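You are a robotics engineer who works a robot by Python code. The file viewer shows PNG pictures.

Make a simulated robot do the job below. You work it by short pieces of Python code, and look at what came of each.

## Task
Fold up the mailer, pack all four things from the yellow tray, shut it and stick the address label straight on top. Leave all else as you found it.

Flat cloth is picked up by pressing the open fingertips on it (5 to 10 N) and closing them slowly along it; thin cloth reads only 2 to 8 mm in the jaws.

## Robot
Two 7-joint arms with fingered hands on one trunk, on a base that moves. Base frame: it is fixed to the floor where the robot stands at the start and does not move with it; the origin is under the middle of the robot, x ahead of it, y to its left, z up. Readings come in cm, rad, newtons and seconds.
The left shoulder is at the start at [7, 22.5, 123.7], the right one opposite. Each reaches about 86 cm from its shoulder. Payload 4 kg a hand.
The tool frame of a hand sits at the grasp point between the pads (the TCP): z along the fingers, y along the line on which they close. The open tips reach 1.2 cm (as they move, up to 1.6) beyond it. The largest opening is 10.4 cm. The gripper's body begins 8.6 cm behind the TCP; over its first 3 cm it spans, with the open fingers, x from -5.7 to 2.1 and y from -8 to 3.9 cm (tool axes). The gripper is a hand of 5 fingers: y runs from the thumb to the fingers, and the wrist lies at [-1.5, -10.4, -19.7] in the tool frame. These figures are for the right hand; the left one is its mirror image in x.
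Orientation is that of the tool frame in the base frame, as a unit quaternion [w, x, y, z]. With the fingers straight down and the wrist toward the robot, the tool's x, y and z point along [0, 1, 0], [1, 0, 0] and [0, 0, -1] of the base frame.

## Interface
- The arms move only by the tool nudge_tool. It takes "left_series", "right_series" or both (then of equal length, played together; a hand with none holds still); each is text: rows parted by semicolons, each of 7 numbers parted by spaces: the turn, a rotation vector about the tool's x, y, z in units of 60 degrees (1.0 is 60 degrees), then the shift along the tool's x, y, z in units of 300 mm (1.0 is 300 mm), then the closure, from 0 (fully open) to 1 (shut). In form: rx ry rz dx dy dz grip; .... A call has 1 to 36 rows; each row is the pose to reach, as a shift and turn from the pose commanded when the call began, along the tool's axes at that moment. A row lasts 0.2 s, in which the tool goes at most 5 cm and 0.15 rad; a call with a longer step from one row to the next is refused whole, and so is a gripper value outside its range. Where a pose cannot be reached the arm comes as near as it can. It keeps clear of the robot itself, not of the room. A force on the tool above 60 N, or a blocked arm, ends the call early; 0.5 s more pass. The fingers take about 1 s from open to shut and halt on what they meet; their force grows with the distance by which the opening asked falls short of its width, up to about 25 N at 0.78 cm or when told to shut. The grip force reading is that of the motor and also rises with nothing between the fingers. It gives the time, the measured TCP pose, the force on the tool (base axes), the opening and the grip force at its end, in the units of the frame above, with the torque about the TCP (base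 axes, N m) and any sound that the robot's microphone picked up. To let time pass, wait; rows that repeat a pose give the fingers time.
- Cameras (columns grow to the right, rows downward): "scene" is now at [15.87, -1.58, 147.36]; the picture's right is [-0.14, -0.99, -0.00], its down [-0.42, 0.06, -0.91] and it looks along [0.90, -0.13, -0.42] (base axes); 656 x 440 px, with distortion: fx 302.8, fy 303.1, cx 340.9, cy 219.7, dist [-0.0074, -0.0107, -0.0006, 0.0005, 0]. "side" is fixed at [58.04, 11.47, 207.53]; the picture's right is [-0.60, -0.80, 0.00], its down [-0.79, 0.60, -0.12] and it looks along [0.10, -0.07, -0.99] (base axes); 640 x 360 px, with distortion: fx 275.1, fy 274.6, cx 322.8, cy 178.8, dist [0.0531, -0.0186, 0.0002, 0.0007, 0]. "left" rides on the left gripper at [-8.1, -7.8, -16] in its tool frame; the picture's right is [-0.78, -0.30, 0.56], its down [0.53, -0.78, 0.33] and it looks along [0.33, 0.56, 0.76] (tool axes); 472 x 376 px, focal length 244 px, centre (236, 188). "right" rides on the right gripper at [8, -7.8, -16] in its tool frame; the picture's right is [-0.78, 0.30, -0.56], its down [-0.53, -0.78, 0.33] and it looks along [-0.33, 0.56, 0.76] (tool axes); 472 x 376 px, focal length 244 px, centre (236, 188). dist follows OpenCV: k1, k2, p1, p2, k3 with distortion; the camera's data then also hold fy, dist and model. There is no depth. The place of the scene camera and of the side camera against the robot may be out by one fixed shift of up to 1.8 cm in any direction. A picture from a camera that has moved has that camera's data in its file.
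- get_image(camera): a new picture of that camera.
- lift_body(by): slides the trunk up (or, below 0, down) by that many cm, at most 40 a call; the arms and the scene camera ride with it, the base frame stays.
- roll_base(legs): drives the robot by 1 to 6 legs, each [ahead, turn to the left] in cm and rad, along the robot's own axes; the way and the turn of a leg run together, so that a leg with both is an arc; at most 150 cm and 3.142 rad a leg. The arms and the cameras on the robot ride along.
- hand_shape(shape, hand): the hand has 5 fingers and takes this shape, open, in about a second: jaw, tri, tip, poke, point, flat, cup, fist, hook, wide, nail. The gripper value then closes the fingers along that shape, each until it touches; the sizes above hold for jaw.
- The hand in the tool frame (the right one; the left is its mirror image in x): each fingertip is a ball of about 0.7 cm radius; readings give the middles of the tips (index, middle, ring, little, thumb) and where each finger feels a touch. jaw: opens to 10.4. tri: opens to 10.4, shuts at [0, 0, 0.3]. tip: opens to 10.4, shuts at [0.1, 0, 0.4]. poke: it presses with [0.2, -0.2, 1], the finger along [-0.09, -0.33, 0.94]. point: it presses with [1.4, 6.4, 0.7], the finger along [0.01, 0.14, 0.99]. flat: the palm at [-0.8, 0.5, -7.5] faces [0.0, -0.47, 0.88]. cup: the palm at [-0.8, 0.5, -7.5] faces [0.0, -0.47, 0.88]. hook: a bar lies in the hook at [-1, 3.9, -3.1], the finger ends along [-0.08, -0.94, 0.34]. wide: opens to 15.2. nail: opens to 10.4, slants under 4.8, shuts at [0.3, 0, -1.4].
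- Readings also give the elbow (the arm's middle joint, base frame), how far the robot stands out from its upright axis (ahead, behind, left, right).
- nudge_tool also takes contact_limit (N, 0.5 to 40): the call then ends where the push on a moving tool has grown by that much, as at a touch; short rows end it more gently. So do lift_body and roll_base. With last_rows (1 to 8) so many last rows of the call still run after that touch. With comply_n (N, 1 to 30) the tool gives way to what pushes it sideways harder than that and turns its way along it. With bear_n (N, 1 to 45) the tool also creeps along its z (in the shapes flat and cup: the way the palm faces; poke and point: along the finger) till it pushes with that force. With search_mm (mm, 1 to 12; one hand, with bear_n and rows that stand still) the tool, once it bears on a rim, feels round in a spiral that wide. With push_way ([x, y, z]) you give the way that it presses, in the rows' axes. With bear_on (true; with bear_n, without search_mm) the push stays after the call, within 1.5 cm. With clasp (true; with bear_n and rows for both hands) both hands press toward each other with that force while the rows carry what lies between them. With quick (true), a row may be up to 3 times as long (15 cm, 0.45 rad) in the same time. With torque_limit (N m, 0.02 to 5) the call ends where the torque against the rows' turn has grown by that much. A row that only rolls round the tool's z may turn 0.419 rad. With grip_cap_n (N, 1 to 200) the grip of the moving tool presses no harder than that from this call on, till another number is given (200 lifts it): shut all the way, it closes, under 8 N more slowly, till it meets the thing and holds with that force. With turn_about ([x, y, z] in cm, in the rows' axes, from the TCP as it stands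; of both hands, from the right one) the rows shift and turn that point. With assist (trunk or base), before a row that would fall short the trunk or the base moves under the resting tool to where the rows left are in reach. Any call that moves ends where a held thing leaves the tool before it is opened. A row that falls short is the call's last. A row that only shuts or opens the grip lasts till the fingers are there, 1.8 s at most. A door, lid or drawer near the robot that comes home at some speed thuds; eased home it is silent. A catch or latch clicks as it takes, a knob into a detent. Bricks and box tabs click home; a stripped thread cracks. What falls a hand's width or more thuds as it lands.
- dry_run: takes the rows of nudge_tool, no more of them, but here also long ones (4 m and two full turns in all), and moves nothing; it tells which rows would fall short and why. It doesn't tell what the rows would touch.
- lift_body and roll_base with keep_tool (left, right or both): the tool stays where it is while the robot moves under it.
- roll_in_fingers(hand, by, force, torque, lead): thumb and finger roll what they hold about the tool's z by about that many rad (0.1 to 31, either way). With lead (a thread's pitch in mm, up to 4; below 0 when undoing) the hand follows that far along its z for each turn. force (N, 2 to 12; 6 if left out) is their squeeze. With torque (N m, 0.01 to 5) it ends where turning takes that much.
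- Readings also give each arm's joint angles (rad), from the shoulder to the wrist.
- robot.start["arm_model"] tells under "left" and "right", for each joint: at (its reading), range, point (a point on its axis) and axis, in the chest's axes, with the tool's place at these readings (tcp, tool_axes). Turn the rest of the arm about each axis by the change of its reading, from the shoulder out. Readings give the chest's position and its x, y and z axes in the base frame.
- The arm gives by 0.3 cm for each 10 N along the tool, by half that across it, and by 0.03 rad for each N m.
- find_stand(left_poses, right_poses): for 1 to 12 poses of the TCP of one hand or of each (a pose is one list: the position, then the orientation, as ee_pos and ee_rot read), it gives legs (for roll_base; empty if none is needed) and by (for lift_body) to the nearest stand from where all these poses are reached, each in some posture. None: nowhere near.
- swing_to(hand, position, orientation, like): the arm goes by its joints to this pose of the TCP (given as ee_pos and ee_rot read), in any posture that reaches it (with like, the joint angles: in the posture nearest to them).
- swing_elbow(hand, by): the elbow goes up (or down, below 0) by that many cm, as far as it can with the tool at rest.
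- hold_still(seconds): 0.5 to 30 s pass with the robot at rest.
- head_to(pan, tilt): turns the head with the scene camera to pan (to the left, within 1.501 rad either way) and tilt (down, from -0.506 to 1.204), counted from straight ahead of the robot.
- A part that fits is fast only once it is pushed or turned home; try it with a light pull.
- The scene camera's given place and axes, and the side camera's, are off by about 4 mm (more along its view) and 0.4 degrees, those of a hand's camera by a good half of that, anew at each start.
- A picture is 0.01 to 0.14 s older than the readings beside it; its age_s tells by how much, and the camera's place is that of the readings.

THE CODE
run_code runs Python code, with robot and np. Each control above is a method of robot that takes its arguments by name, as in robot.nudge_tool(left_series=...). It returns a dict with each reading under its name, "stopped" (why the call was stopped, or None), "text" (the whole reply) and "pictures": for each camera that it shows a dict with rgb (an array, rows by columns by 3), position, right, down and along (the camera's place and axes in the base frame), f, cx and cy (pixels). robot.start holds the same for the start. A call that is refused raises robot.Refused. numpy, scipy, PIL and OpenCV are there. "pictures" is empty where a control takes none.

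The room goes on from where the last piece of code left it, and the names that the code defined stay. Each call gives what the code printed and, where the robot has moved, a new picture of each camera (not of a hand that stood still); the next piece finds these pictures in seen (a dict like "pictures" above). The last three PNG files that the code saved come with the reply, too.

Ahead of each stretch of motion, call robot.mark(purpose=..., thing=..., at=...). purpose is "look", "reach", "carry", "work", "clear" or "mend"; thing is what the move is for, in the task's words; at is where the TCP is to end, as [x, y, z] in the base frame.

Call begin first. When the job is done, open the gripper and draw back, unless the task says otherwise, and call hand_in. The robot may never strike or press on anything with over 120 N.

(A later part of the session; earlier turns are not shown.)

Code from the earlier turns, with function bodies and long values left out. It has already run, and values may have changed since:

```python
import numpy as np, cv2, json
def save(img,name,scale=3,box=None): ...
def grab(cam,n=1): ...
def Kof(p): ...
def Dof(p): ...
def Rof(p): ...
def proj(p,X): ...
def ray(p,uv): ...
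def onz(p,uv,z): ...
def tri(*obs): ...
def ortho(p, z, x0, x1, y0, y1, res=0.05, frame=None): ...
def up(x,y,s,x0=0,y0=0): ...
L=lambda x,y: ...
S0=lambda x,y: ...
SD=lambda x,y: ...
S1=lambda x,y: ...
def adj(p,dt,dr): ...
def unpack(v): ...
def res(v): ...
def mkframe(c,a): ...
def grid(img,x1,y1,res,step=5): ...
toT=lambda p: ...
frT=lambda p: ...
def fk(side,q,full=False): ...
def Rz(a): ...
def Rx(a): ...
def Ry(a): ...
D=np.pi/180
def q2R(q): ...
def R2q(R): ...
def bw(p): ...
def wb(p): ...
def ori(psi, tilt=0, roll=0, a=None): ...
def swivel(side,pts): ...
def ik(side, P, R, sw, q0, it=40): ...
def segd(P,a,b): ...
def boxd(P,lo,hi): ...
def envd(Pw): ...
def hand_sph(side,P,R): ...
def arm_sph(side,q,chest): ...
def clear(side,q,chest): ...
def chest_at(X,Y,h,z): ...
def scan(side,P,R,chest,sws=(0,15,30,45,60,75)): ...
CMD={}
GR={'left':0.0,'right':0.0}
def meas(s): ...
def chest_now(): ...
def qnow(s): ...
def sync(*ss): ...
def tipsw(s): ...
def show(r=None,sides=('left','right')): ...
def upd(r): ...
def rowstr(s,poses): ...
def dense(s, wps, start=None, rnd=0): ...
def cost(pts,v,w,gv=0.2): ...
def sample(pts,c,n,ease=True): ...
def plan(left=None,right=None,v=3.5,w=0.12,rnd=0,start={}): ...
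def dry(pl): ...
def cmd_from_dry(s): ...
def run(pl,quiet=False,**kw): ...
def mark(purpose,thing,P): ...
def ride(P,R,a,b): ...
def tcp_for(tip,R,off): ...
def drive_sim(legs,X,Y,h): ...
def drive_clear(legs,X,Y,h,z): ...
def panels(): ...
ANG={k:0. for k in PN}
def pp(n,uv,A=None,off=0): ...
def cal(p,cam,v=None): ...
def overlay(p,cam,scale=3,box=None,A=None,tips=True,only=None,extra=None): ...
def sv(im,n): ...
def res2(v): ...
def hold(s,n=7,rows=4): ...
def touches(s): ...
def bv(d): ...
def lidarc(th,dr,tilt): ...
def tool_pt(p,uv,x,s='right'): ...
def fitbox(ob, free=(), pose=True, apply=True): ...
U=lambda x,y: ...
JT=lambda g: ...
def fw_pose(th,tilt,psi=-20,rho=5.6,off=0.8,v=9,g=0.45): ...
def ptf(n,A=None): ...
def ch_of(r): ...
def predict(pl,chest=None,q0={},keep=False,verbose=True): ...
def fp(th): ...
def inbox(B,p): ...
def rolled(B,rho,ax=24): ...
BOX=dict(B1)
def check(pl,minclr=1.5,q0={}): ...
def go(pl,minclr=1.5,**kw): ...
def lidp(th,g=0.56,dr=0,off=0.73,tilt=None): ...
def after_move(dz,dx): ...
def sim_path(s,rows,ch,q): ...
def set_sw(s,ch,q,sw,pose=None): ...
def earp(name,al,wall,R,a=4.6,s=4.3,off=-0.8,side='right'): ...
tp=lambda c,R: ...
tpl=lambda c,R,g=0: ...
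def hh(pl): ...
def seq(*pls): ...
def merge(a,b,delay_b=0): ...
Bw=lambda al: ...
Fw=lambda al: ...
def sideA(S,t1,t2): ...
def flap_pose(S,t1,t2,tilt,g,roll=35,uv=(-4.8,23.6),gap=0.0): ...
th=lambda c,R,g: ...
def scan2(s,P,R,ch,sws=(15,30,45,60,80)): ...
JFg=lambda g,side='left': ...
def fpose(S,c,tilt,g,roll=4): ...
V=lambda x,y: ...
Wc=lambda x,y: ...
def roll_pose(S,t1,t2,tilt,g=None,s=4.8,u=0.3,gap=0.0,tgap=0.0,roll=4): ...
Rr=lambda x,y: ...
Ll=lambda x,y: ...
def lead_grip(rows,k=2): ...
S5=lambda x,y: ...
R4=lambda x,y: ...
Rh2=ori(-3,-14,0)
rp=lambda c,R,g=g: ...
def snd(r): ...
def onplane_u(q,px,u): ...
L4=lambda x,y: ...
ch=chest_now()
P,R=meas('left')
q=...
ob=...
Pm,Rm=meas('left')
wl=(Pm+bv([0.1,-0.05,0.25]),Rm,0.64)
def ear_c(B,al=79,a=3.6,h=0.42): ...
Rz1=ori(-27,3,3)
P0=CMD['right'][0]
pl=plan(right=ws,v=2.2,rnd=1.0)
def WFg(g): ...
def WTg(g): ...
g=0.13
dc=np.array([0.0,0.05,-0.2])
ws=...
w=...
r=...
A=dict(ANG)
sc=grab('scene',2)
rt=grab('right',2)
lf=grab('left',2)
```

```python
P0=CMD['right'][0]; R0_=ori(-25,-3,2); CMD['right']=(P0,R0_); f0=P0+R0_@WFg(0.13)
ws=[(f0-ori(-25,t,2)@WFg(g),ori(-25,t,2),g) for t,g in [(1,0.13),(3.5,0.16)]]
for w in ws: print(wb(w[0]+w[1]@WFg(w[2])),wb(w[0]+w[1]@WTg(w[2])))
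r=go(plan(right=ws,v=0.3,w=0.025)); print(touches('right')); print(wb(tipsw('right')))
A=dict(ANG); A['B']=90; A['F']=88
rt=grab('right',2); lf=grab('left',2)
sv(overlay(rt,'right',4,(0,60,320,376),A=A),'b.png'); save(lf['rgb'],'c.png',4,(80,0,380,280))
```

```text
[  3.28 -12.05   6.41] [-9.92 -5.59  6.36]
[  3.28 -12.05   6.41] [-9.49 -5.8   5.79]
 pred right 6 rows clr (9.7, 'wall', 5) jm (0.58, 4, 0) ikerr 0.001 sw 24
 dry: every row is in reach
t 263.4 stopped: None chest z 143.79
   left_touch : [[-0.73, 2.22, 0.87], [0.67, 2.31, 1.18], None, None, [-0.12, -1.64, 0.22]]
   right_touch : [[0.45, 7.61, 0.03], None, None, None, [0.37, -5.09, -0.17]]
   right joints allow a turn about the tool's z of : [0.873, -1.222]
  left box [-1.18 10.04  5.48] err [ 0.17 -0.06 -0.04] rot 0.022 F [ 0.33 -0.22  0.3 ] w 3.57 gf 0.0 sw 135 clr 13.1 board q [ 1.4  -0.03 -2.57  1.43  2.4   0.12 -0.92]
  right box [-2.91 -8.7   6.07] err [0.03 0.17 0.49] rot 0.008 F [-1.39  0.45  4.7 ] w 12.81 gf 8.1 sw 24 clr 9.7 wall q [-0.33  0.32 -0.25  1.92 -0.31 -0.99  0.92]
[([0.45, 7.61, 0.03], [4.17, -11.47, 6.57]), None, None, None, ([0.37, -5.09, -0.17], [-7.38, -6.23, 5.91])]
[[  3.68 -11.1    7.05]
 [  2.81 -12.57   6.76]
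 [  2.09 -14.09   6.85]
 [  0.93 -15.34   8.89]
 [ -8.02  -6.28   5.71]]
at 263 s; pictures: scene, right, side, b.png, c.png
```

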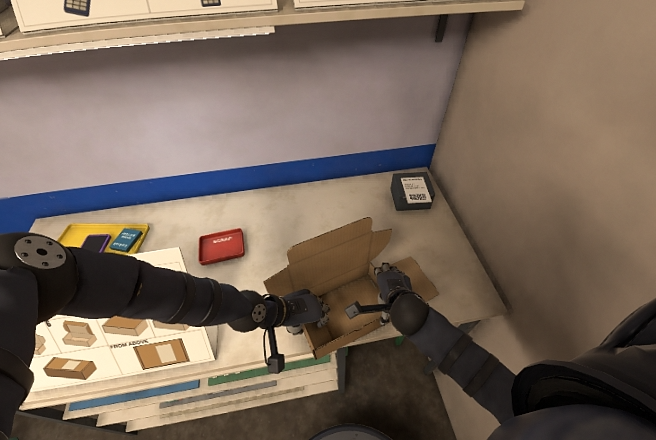

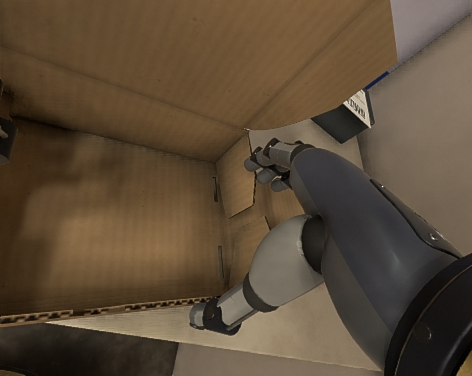

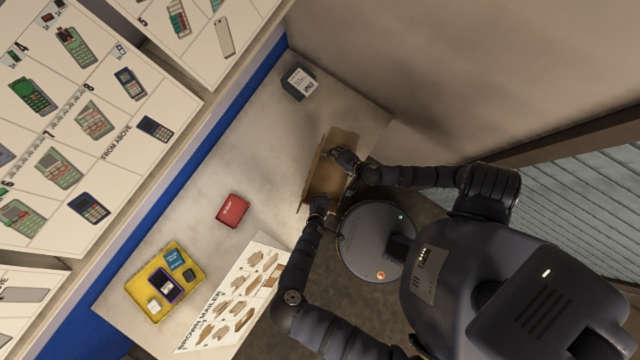

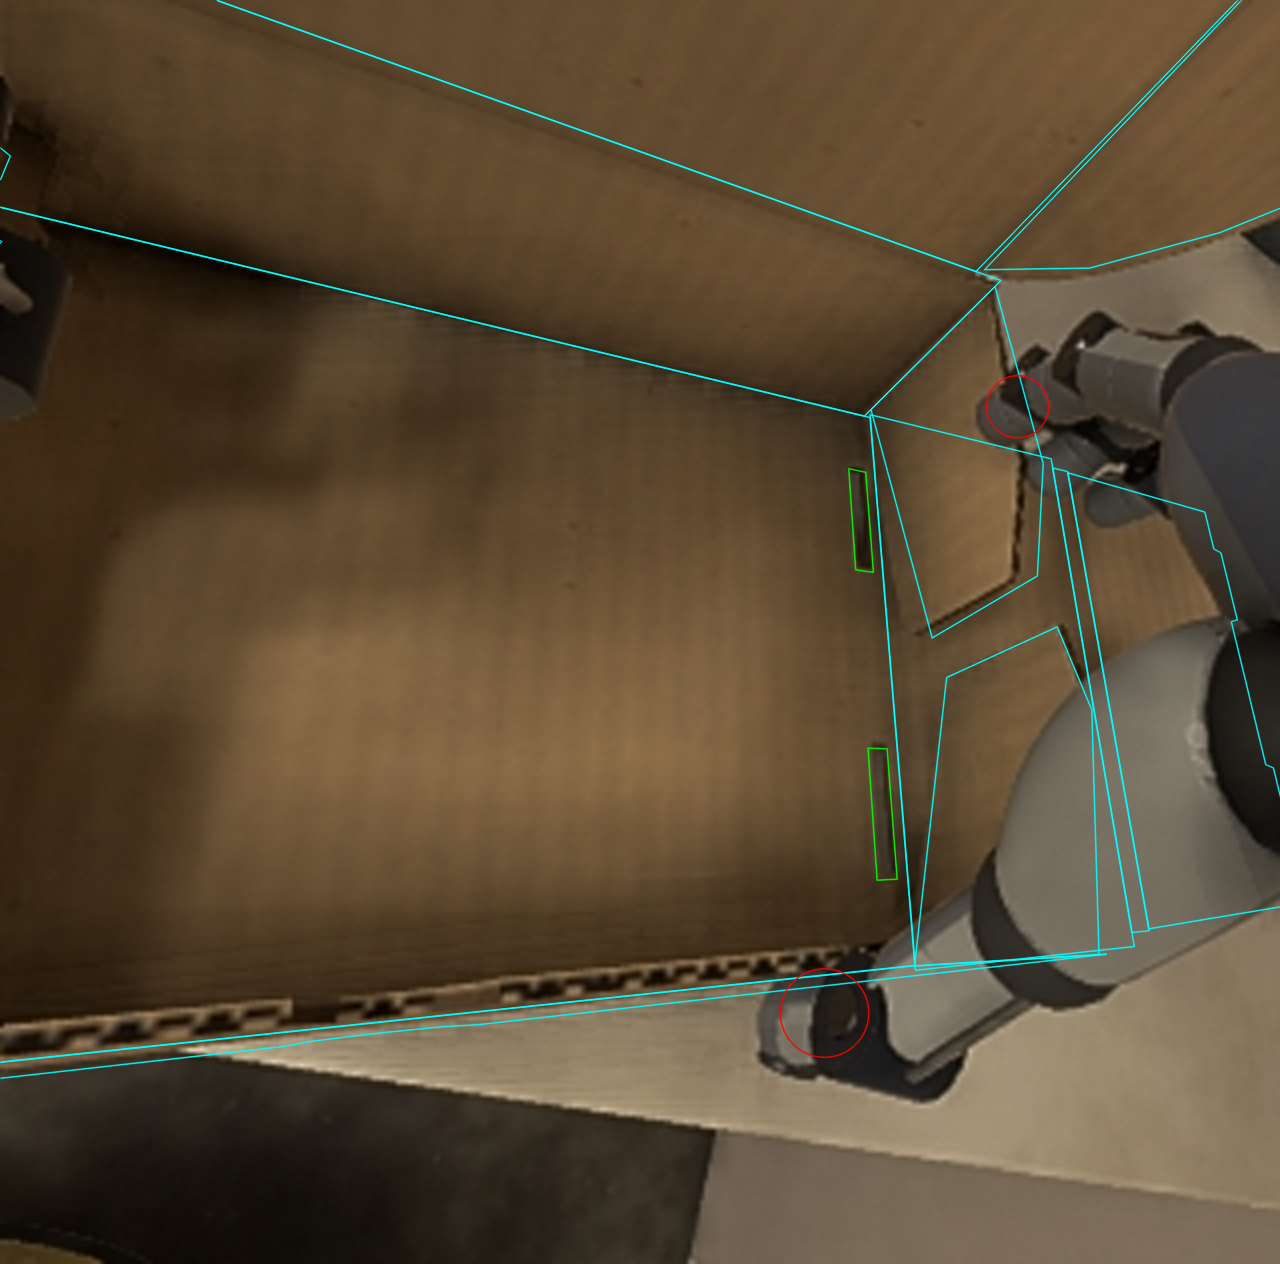

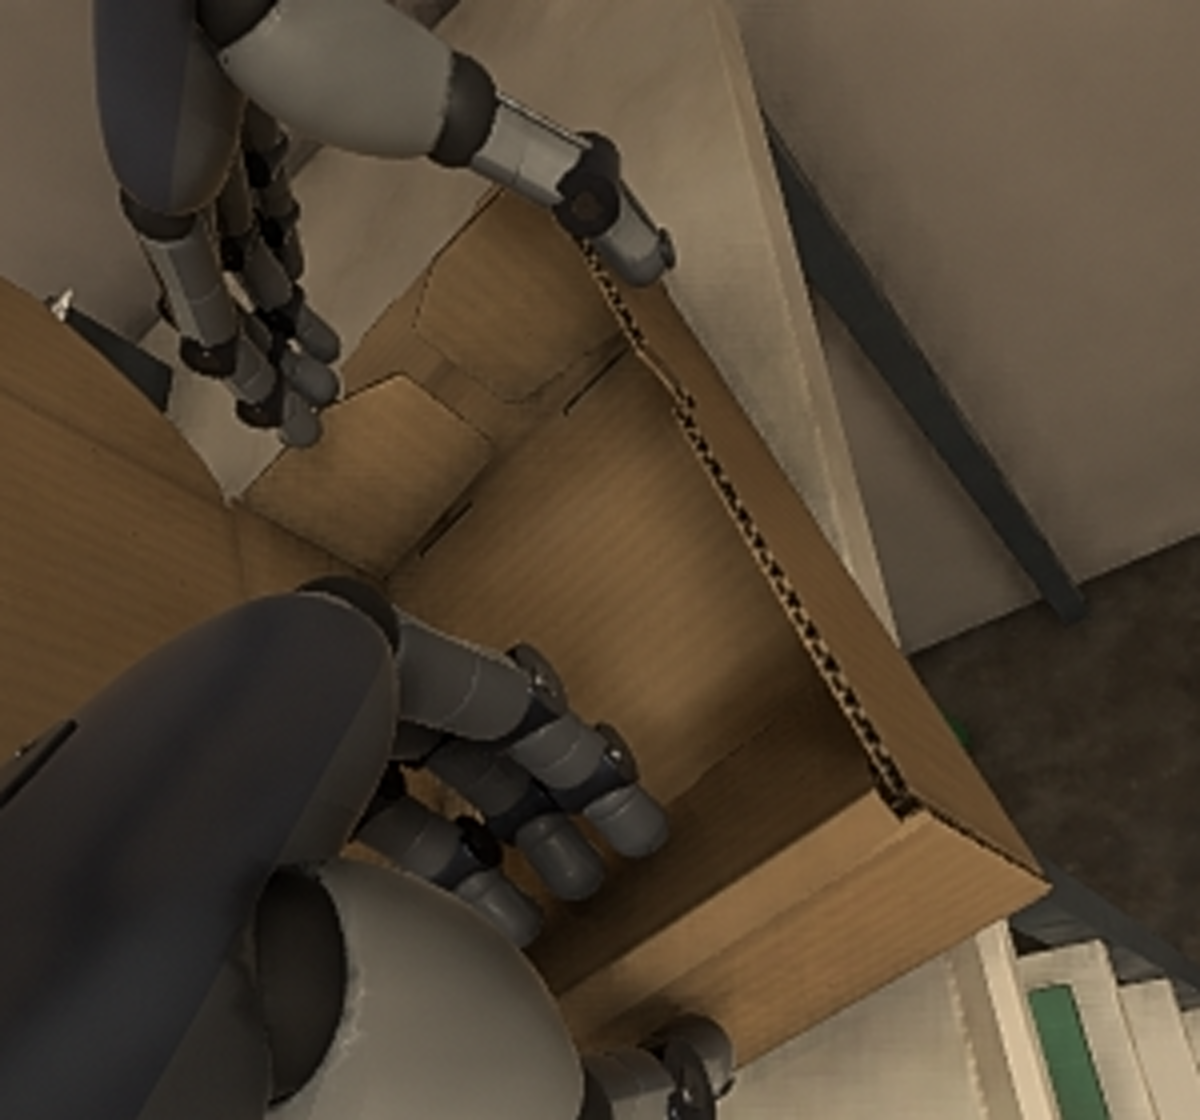

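```python
ANG.update(B=90,F=91)
CMD['left']=cmd_from_dry('left'); Rl=CMD['left'][1]
ws=[(bw([-1.2,10.3,5.0]),Rl,0.75),(bw([-1.2,10.6,4.45]),Rl,0.83)]
CMD_S=CMD['left']
pl=plan(left=ws,v=0.25,w=0.02); pl['left']=lead_grip(pl['left'],1)
mark('work','mailer left inner wall',ws[-1][0])
dry(pl)
r=run(pl); print(touches('left')); print(wb(tipsw('left'))); snd(r)
sc=grab('scene',2); rt=grab('right',2); lf=grab('left',2)
A=dict(ANG); A.update(sL=55,iL=110)
sv(overlay(sc,'scene',5,(240,190,460,380),A=A),'a.png'); save(lf['rgb'],'c.png',4,(80,0,380,280))
```

```text
dry: every row is in reach
t 264.8 stopped: stopped in row 5 (right hand): the held thing left the tool; the commanded pose is now the measured one chest z 143.79
   left_touch : [[-0.62, 0.99, 0.31], [1.12, 0.9, 0.17], [2.82, 0.87, 0.11], None, [-0.19, 0.04, -0.15]]
   left joints allow a turn about the tool's z of : [1.745, 0.0]
   stopped in row 5 (right hand) : the held thing left the tool; the commanded pose is now the measured one
  left box [-1.05 10.23  5.17] err [ 0.19 -0.12 -0.14] rot 0.000 F [-0.58  1.11  0.4 ] w 1.81 gf 22.5 sw 134 clr 13.0 board q [ 1.39 -0.02 -2.57  1.42  2.39  0.11 -0.92]
  right box [-2.82 -8.82  5.81] err [0.13 0.05 0.23] rot 0.014 F [ 0.22 -0.03  1.1 ] w 12.82 gf 0.1 sw 23 clr 9.7 wall q [-0.33  0.32 -0.25  1.92 -0.32 -0.99  0.92]
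[([-0.62, 0.99, 0.31], [-1.65, 9.25, 4.81]), ([1.12, 0.9, 0.17], [0.07, 9.33, 5.07]), ([2.82, 0.87, 0.11], [1.76, 9.35, 5.25]), None, ([-0.19, 0.04, -0.15], [-1.25, 10.19, 5.31])]
[[-1.74  8.81  4.81]
 [ 0.02  8.73  5.03]
 [ 1.77  8.67  5.19]
 [ 3.1   8.6   6.67]
 [-1.19 10.68  5.28]]
   sound: []
at 265 s; pictures: scene, left, side, a.png, c.png
```

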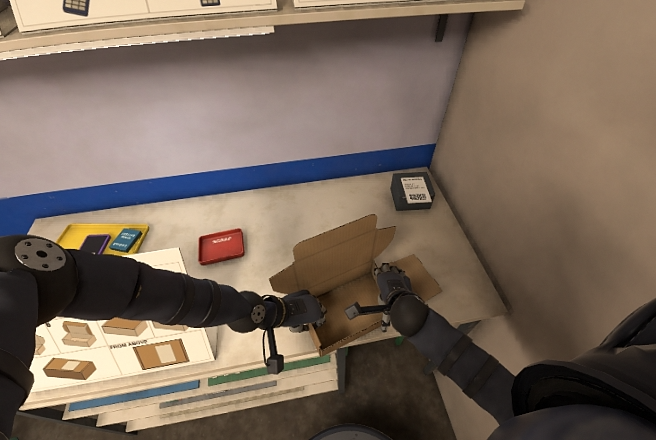

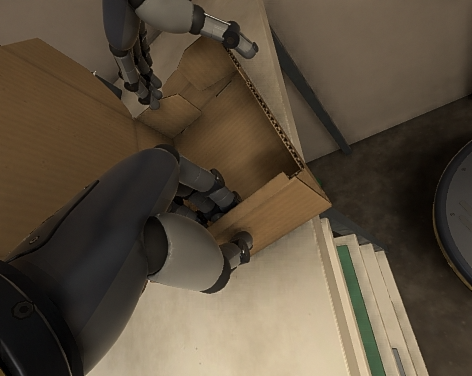

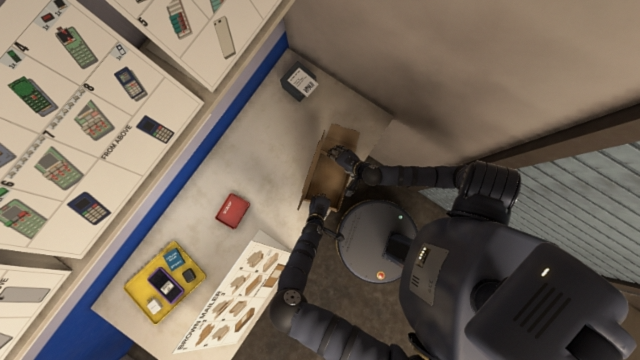

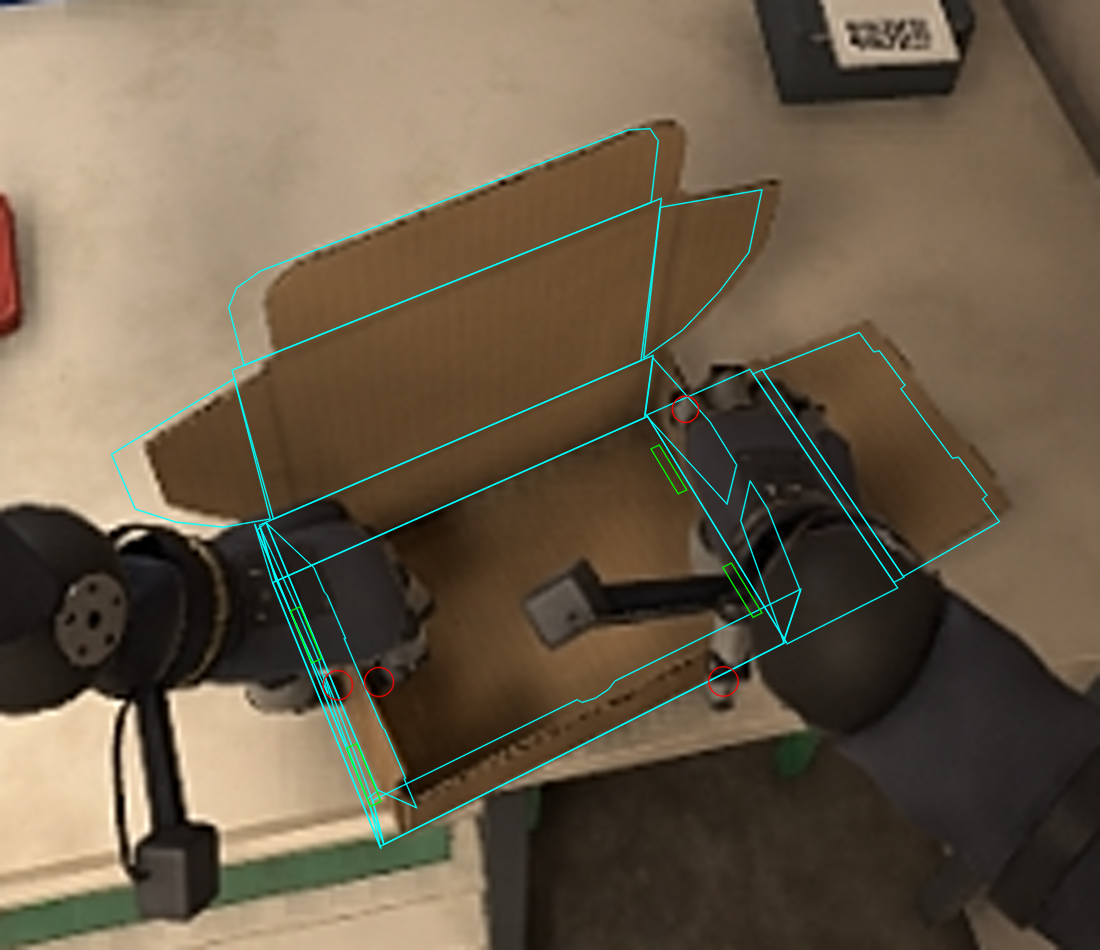

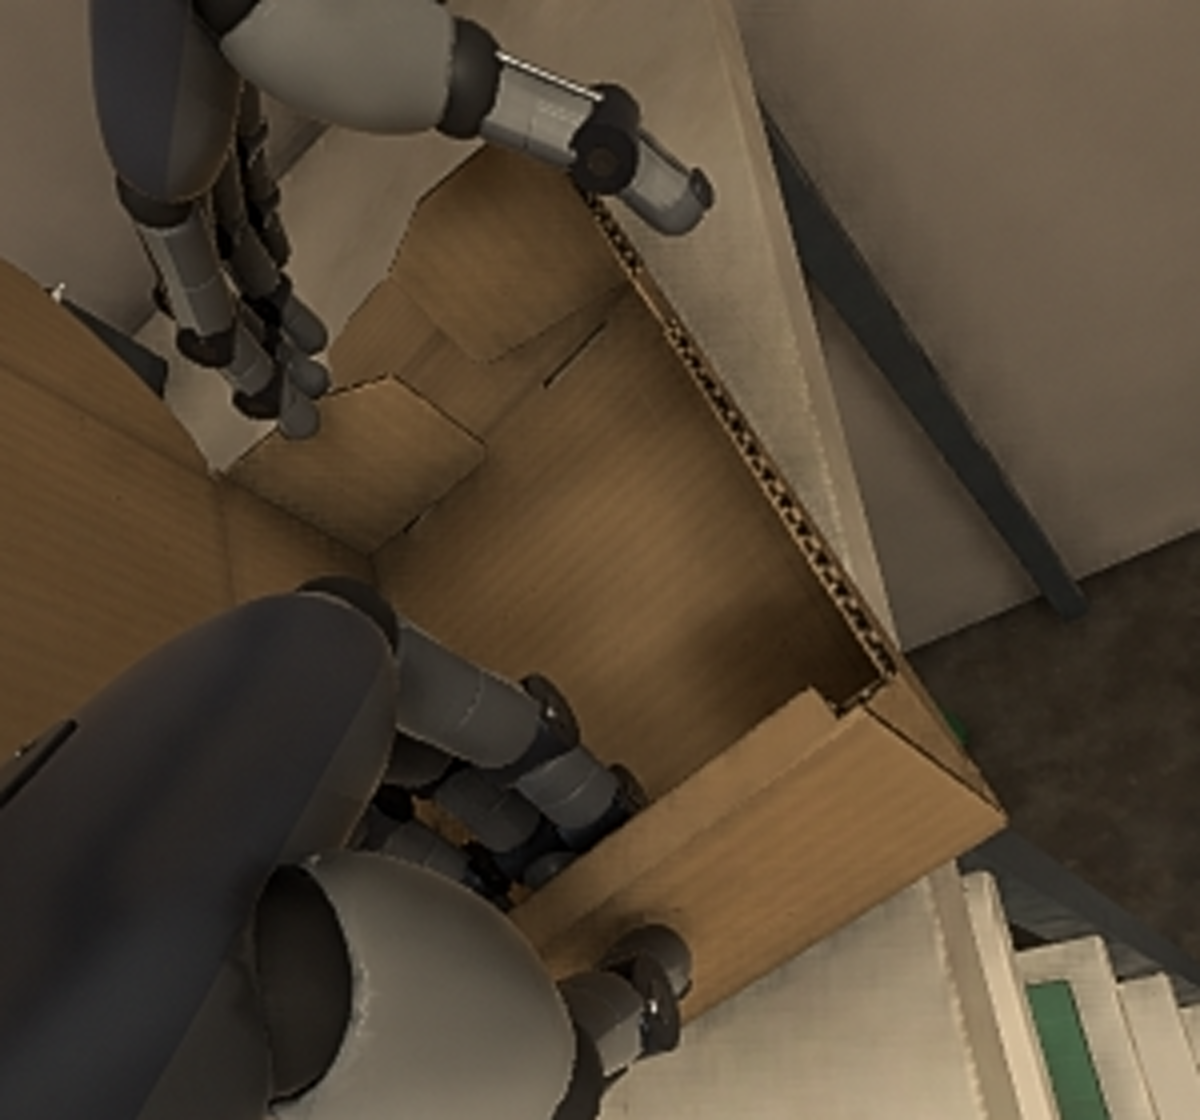

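```python
print(r['text'][-900:])
save(rt['rgb'],'b.png',4,(0,60,320,376)); save(sc['rgb'],'a.png',5,(240,190,460,380)); save(lf['rgb'],'c.png',10,(260,150,350,240))
```

```text
_ee_pos: [69.63, -5.68, 90.81]
right_ee_rot: [0.011, 0.65, 0.759, 0.04]
right_contact_force: [0.2, 0.1, 1.1]
right_wrist_torque: [-0.03, 0.04, 0.02]
right_grip_width: 12.82
right_gripper_force: 0.1
right_shape: wide
right_fingertips: [[0.62, 7.09, -0.48], [-1.18, 7.1, -0.28], [-2.77, 7.04, -0.74], [-4.41, 6.91, -2.77], [-0.03, -7.04, -0.5]]
right_joint angles: [-0.33, 0.316, -0.246, 1.918, -0.321, -0.99, 0.923]
right_elbow: [38.52, -33.49, 113.59]
left joints allow a turn about the tool's z of: [1.745, 0.0]
trunk travel left (down, up): [-93.3, 0.7]
robot x, y, heading: [22.67, -5.41, 0.554]
stands out: [47.4, 27.0, 30.8, 39.0]
chest position: [22.5, -5.39, 143.79]
chest axes: [[0.8476, 0.5306, -0.0001], [-0.5306, 0.8476, 0.0003], [0.0002, -0.0002, 1.0]]
head pan, tilt: [-0.421, 0.878]
stopped in row 5 (right hand): the held thing left the tool; the commanded pose is now the measured one
at 265 s; pictures: b.png, a.png, c.png
```

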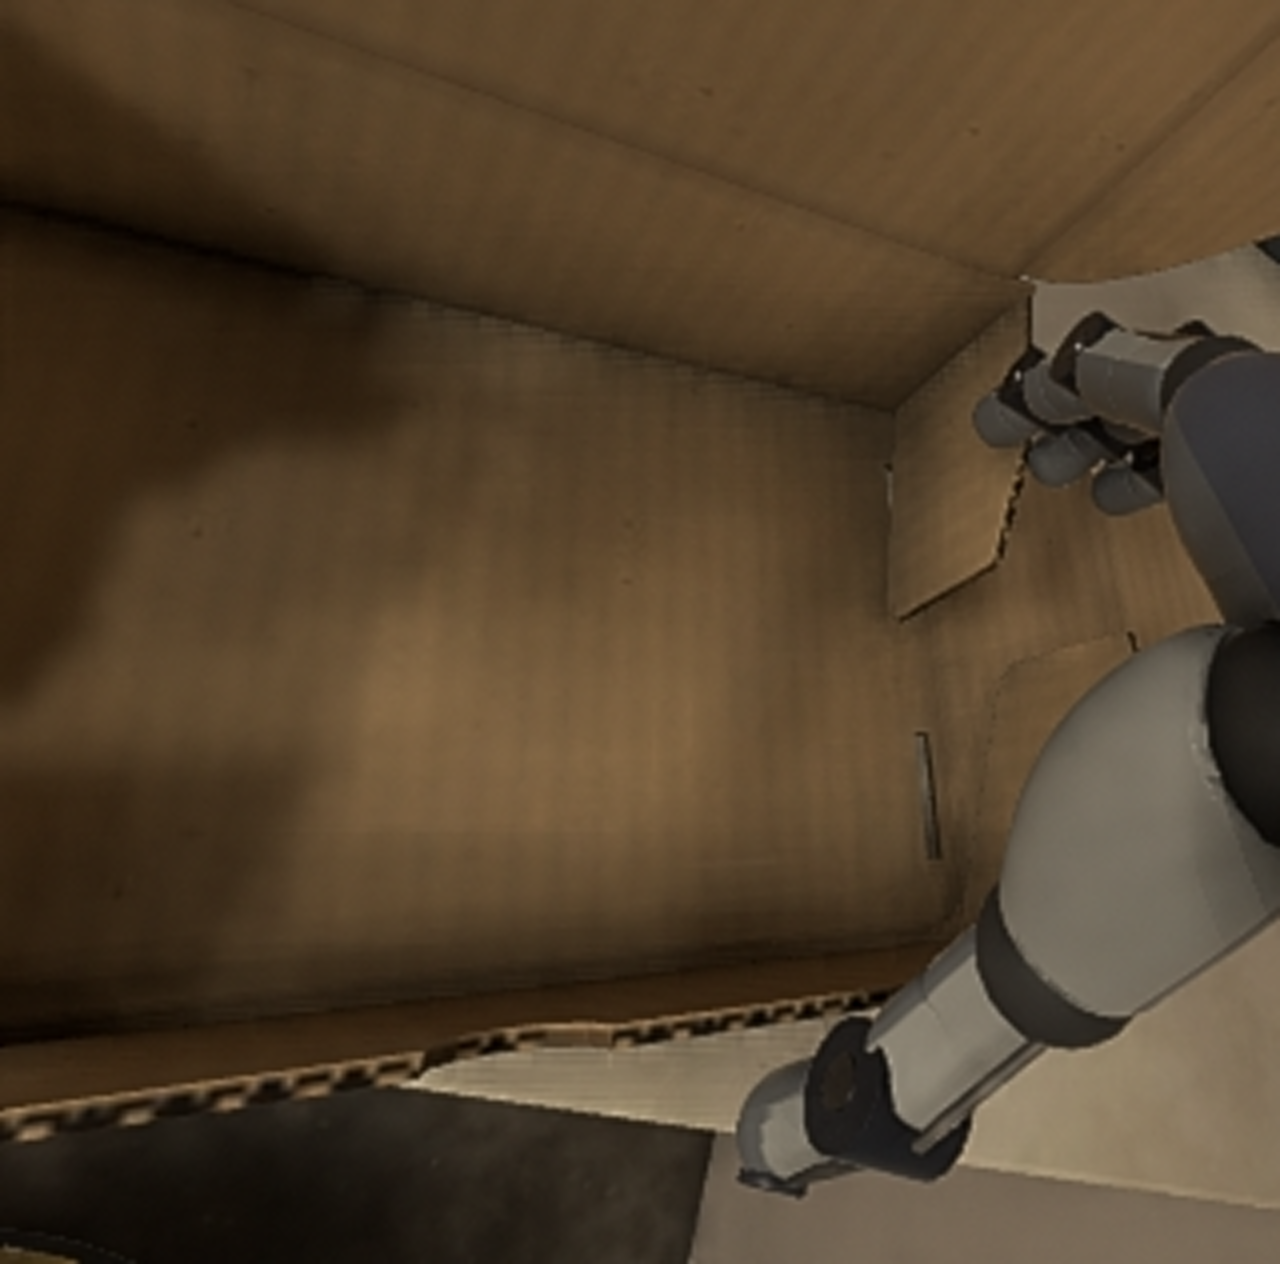

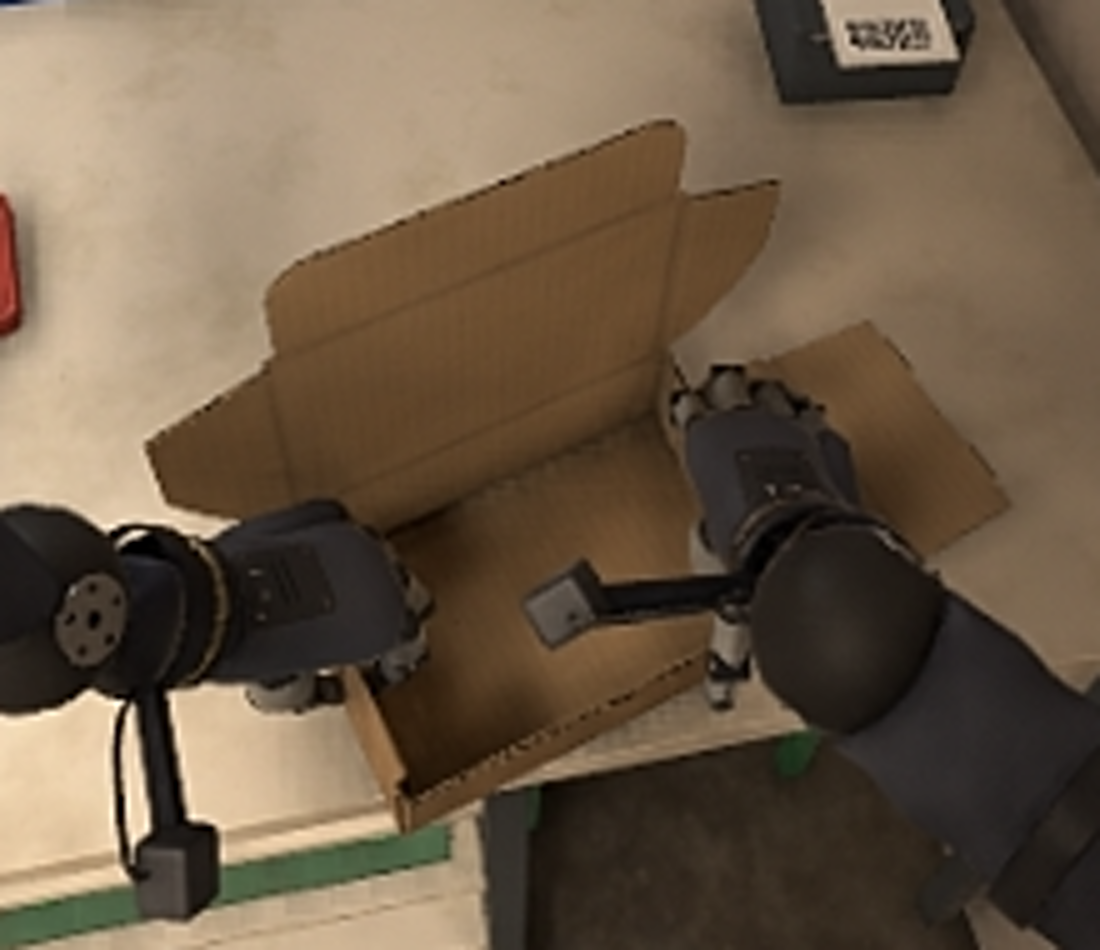

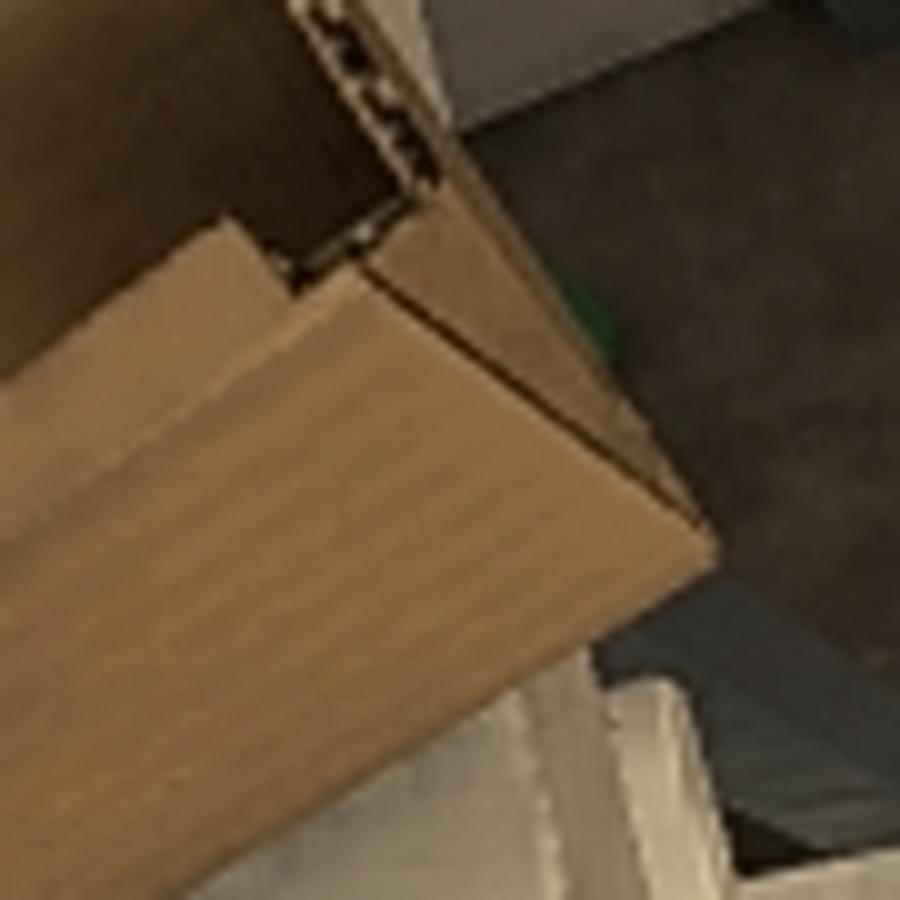

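```python
L10=lambda x,y:up(x,y,10,260,150)
ob=[(rt,'right','base',(-3.95,-10.92),R4(928,795)),(rt,'right','base',(7.35,-11.3),R4(893,412)),(rt,'right','B',(14.25,-11.0),R4(1025,279)),
    (rt,'right','F',(-14.2,1.15),R4(422,1068)),(rt,'right','F',(-14.2,-1.15),R4(612,1038)),
    (sc,'scene','iR',(6.8,-25.7),S5(868,320)),(sc,'scene','iR',(-6.8,-25.7),S5(1012,504)),(sc,'scene','dL',(26,16.45),S5(145,444)),(sc,'scene','dR',(26,-16.45),S5(779,182)),
    (sc,'scene','base',(-7.5,11.55),S5(404,833)),(sc,'scene','F',(-14.2,11.3),S5(411,797)),(sc,'scene','oL',(-7.5,18.45),S5(393,795))]
ANG.update(sL=75,iL=105,F=84,roll=2,z=0.4)
fitbox(ob,free=('B','F','lid','oL','roll','z'))
sv(overlay(sc,'scene',5,(240,190,460,380)),'a.png'); sv(overlay(lf,'left',4,(80,0,380,280)),'c.png')
print(wb(tipsw('left')),pp('base',[(0,11.5),(0,-11.5)]),pp('oL',[(0,16.5)]))
```

```text
centre [67.94  2.28] T [ 65.04 -19.79] ang T 15.88 shift [ 0.2  -1.27] {'B': np.float64(89.2), 'F': np.float64(82.3), 'lid': np.float64(1.9), 'oL': np.float64(86.3), 'roll': np.float64(0.7), 'z': np.float64(-0.1)} res [[-0.4, -0.2], [0.7, 0.6], [-0.0, 0.0], [-0.9, -0.2], [1.2, -0.0], [-0.2, 0.1], [-0.6, 0.1], [-0.1, 0.2], [0.3, -0.4], [0.4, 0.0], [0.2, 1.5], [-0.2, -0.3]]
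[[-1.77 10.1   4.81]
 [-0.01 10.    5.03]
 [ 1.73  9.91  5.19]
 [ 3.07  9.82  6.67]
 [-1.19 11.97  5.28]] [[  0.    11.5    0.19]
 [  0.   -11.5   -0.11]] [[ 0.   11.76  5.18]]
at 265 s; pictures: a.png, c.png
```

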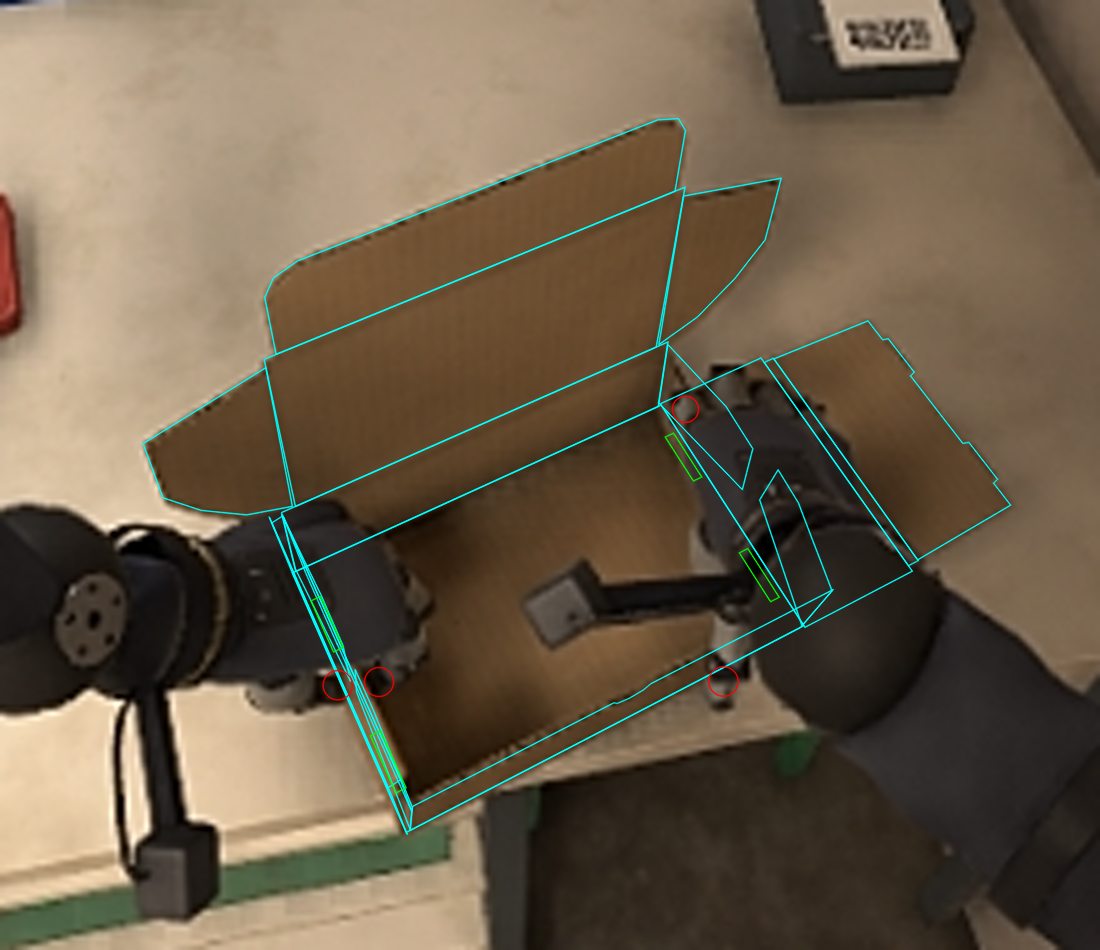

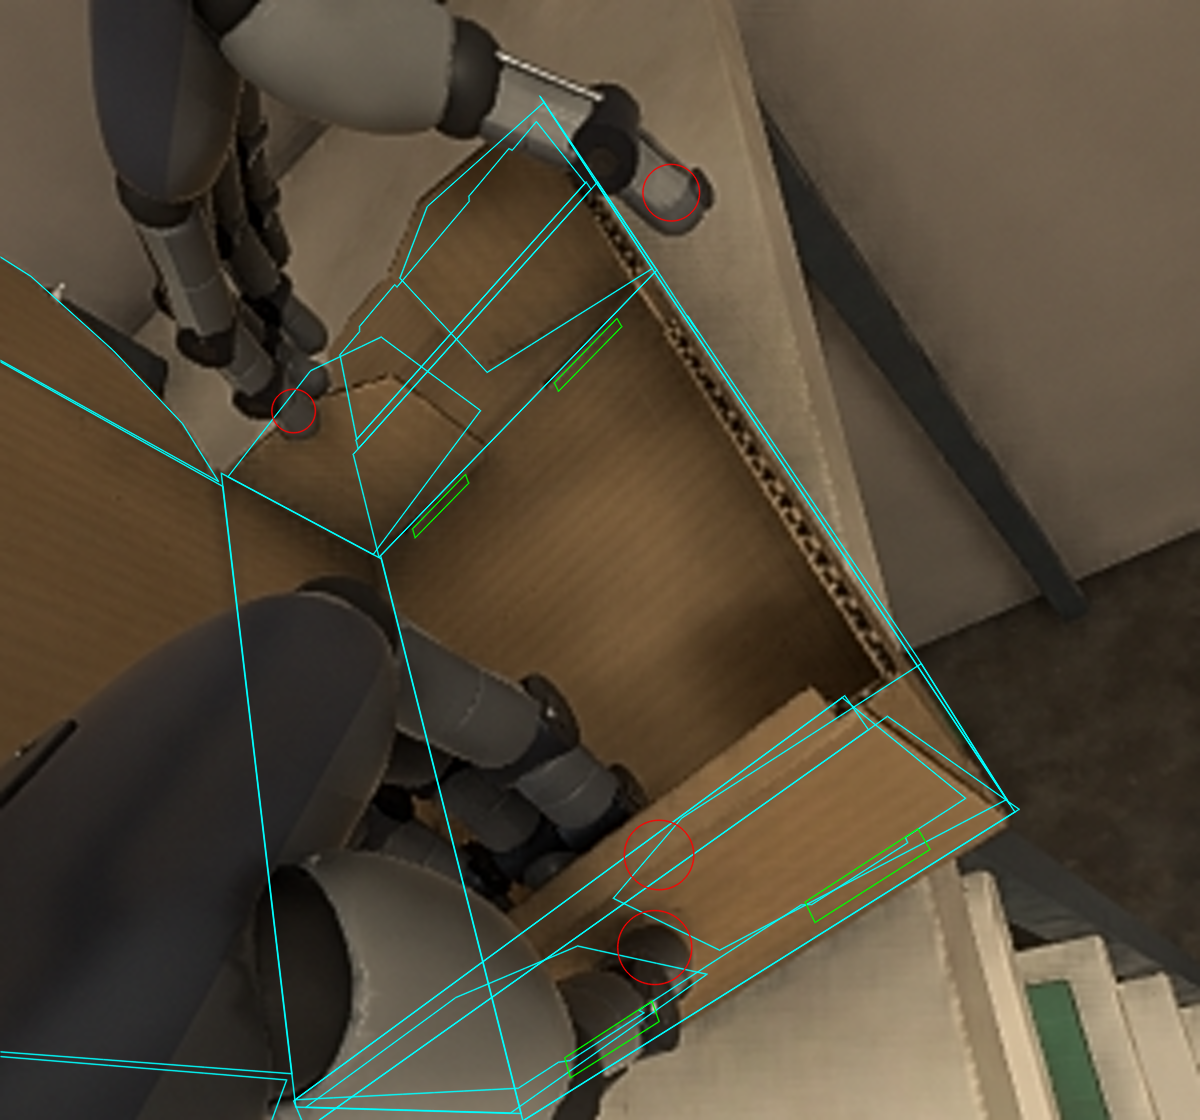

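```python
ANG.update(roll=0,z=0,oL=91,sL=47,iL=133,lid=0)
sync('right'); GR['right']=0.16; CMD['left']=cmd_from_dry('left'); GR['left']=0.83
P0,R0_=CMD['right']
Rt=ori(25,10,0); g=0.3
wp=lambda c,R,g:(tcp_for(c,R,WFg(g)),R,g)
ws=[(P0+bv([-0.5,0,3.2]),R0_,0.16),wp([-4.5,-4,11],ori(0,6,1),0.25),wp([-6.6,6.5,10.5],ori(20,10,0),g),wp([-5.9,11.0,9.3],Rt,g)]
pl=plan(right=ws,v=2.8,rnd=1.5); hh(pl)
TL=wb(tipsw('left')); print(TL)
for a in pl['right']: print(wb(a[0]+a[1]@WFg(a[2])),'little',wb(a[0]+a[1]@np.array([-4.4,5.9,-2])),'cam',wb(a[0]+a[1]@np.array([8,-7.8,-16])))
print('left cam',wb(meas('left')[0]+meas('left')[1]@np.array([-8.1,-7.8,-16])))
print(check(pl))
```

```text
hand-hand (5.8, 10, (np.int64(9), np.int64(10)))
[[-1.77 10.1   4.81]
 [-0.01 10.    5.03]
 [ 1.73  9.91  5.19]
 [ 3.07  9.82  6.67]
 [-1.19 11.97  5.28]]
[  2.83 -10.79   7.96] little [ -0.13 -14.03   9.31] cam [-8.18  3.12 22.67]
[  2.09 -10.37   9.88] little [ -0.75 -13.7   11.26] cam [-9.23  3.27 24.59]
[ 0.46 -8.62 10.28] little [ -1.82 -12.31  11.81] cam [-12.36   3.6   24.97]
[-1.34 -6.86 10.55] little [ -3.04 -10.81  12.23] cam [-15.44   3.85  25.22]
[-3.24 -5.11 10.82] little [-4.33 -9.24 12.66] cam [-18.42   3.97  25.48]
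[-4.7  -2.69 10.94] little [-5.17 -6.91 12.9 ] cam [-20.9    4.59  25.46]
[-5.34  0.67 10.79] little [-5.28 -3.56 12.83] cam [-22.47   6.14  24.99]
[-6.03  4.01 10.63] little [-5.45 -0.16 12.76] cam [-23.88   7.59  24.5 ]
[-6.44  7.24 10.28] little [-5.42  3.18 12.49] cam [-24.71   9.1   23.9 ]
[-6.1   9.71  9.65] little [-4.89  5.7  11.86] cam [-24.44  10.69  23.26]
[-5.9 11.   9.3] little [-4.59  7.02 11.51] cam [-24.26  11.53  22.92]
left cam [-10.11  19.42  20.6 ]
 pred right 11 rows clr (0.4, 'wall', 5) jm (0.31, 4, 5) ikerr 0.001 sw 26
 dry: every row is in reach
False
at 265 s; pictures: scene, side
```

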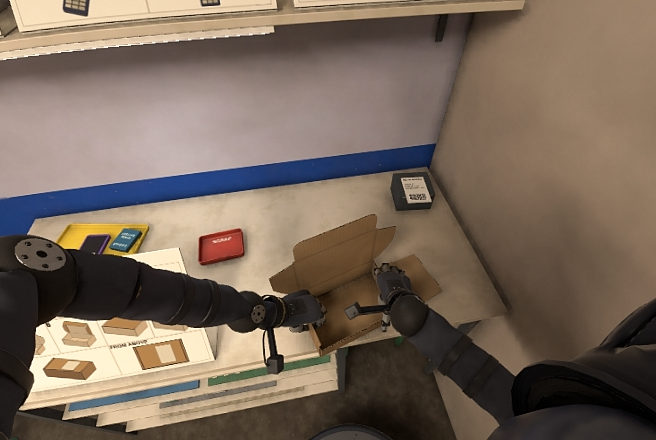

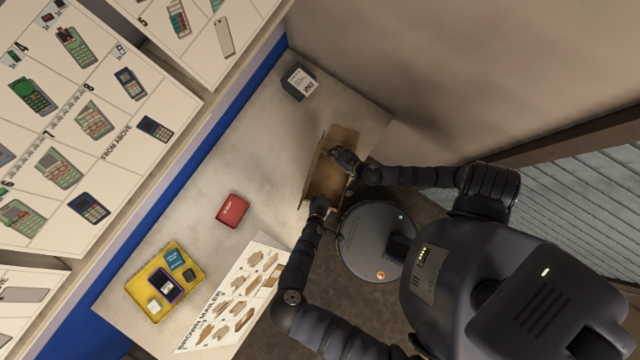

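```python
Rt=ori(20,6,0)
ws=[(P0+bv([-0.3,0.5,3.2]),R0_,0.16),wp([-3.0,-2,11],ori(-22,2,0),0.25),wp([-6.4,6.0,10.5],ori(0,4,0),g),wp([-5.9,11.0,9.3],Rt,g)]
pl=plan(right=ws,v=2.8,rnd=1.5); hh(pl)
for a in pl['right']: print(wb(a[0]+a[1]@WFg(a[2])),'little',wb(a[0]+a[1]@np.array([-4.4,5.9,-2])),'cam',wb(a[0]+a[1]@np.array([8,-7.8,-16])))
mark('reach','top of the mailer left side wall',ws[-1][0])
r=go(pl,minclr=3); print(wb(tipsw('right'))); print(wb(tipsw('left')))
ANG['B']=87
sc=grab('scene',2); rt=grab('right',2); lf=grab('left',2)
sv(overlay(sc,'scene',5,(240,190,460,380)),'a.png'); sv(overlay(rt,'right',3,(100,50,400,300)),'b.png'); save(lf['rgb'],'c.png',4,(150,60,400,330))
```

```text
hand-hand (5.6, 5, (np.int64(5), np.int64(5)))
[  2.9  -10.59   7.97] little [ -0.05 -13.84   9.32] cam [-8.1   3.31 22.68]
[ 2.27 -9.64  9.9 ] little [ -0.63 -12.92  11.3 ] cam [-8.71  4.21 24.67]
[ 0.63 -7.23 10.32] little [ -2.01 -10.64  11.94] cam [-10.23   6.39  25.36]
[-1.04 -4.8  10.62] little [-3.42 -8.33 12.46] cam [-11.77   8.59  25.92]
[-2.73 -2.37 10.9 ] little [-4.83 -6.01 12.93] cam [-13.31  10.81  26.43]
[-3.84  0.19 10.86] little [-5.43 -3.69 12.96] cam [-15.76  12.17  26.36]
[-4.87  2.67 10.71] little [-5.9  -1.38 12.87] cam [-18.2   13.14  26.11]
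[-5.96  5.13 10.55] little [-6.42  0.99 12.78] cam [-20.51  13.95  25.85]
[-6.23  7.1  10.24] little [-6.19  2.93 12.48] cam [-21.83  14.16  25.39]
[-6.03  8.82  9.83] little [-5.52  4.67 12.07] cam [-22.54  13.91  24.81]
[-5.93 10.25  9.48] little [-5.03  6.18 11.72] cam [-23.02  13.63  24.3 ]
[-5.9 11.   9.3] little [-4.8   6.98 11.54] cam [-23.21  13.47  24.03]
 pred right 12 rows clr (5.4, 'wall', 9) jm (0.32, 4, 7) ikerr 0.001 sw 19
 dry: every row is in reach
t 267.8 stopped: None chest z 143.83
   left_touch : [[-0.61, 1.04, 0.81], None, [2.6, 0.76, 0.17], None, [0.0, -0.91, 0.22]]
   right joints allow a turn about the tool's z of : [0.873, -5.061]
  left box [-1.1  11.55  5.19] err [ 0.15 -0.09 -0.12] rot 0.000 F [ 0.46 -0.56  2.5 ] w 1.77 gf 0.7 sw 134 clr 12.9 board q [ 1.39 -0.02 -2.57  1.42  2.39  0.11 -0.92]
  right box [-11.79   9.15   8.87] err [-0.18 -0.03 -0.06] rot 0.004 F [-0.27 -0.91 -0.3 ] w 10.66 gf 0.2 sw 19 clr 5.7 wall q [-0.35  0.52 -0.69  2.13 -0.24 -0.86  0.57]
[[ -6.33  11.73   9.27]
 [ -5.74  10.12   9.08]
 [ -5.22   8.64   9.53]
 [ -5.13   6.97  11.47]
 [-17.49   7.09   8.2 ]]
[[-1.77  9.97  4.74]
 [ 0.01  9.93  5.02]
 [ 1.66 10.13  5.47]
 [ 3.08 10.19  6.62]
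 [-1.   13.22  4.93]]
at 268 s; pictures: scene, right, side, a.png, b.png, c.png
```

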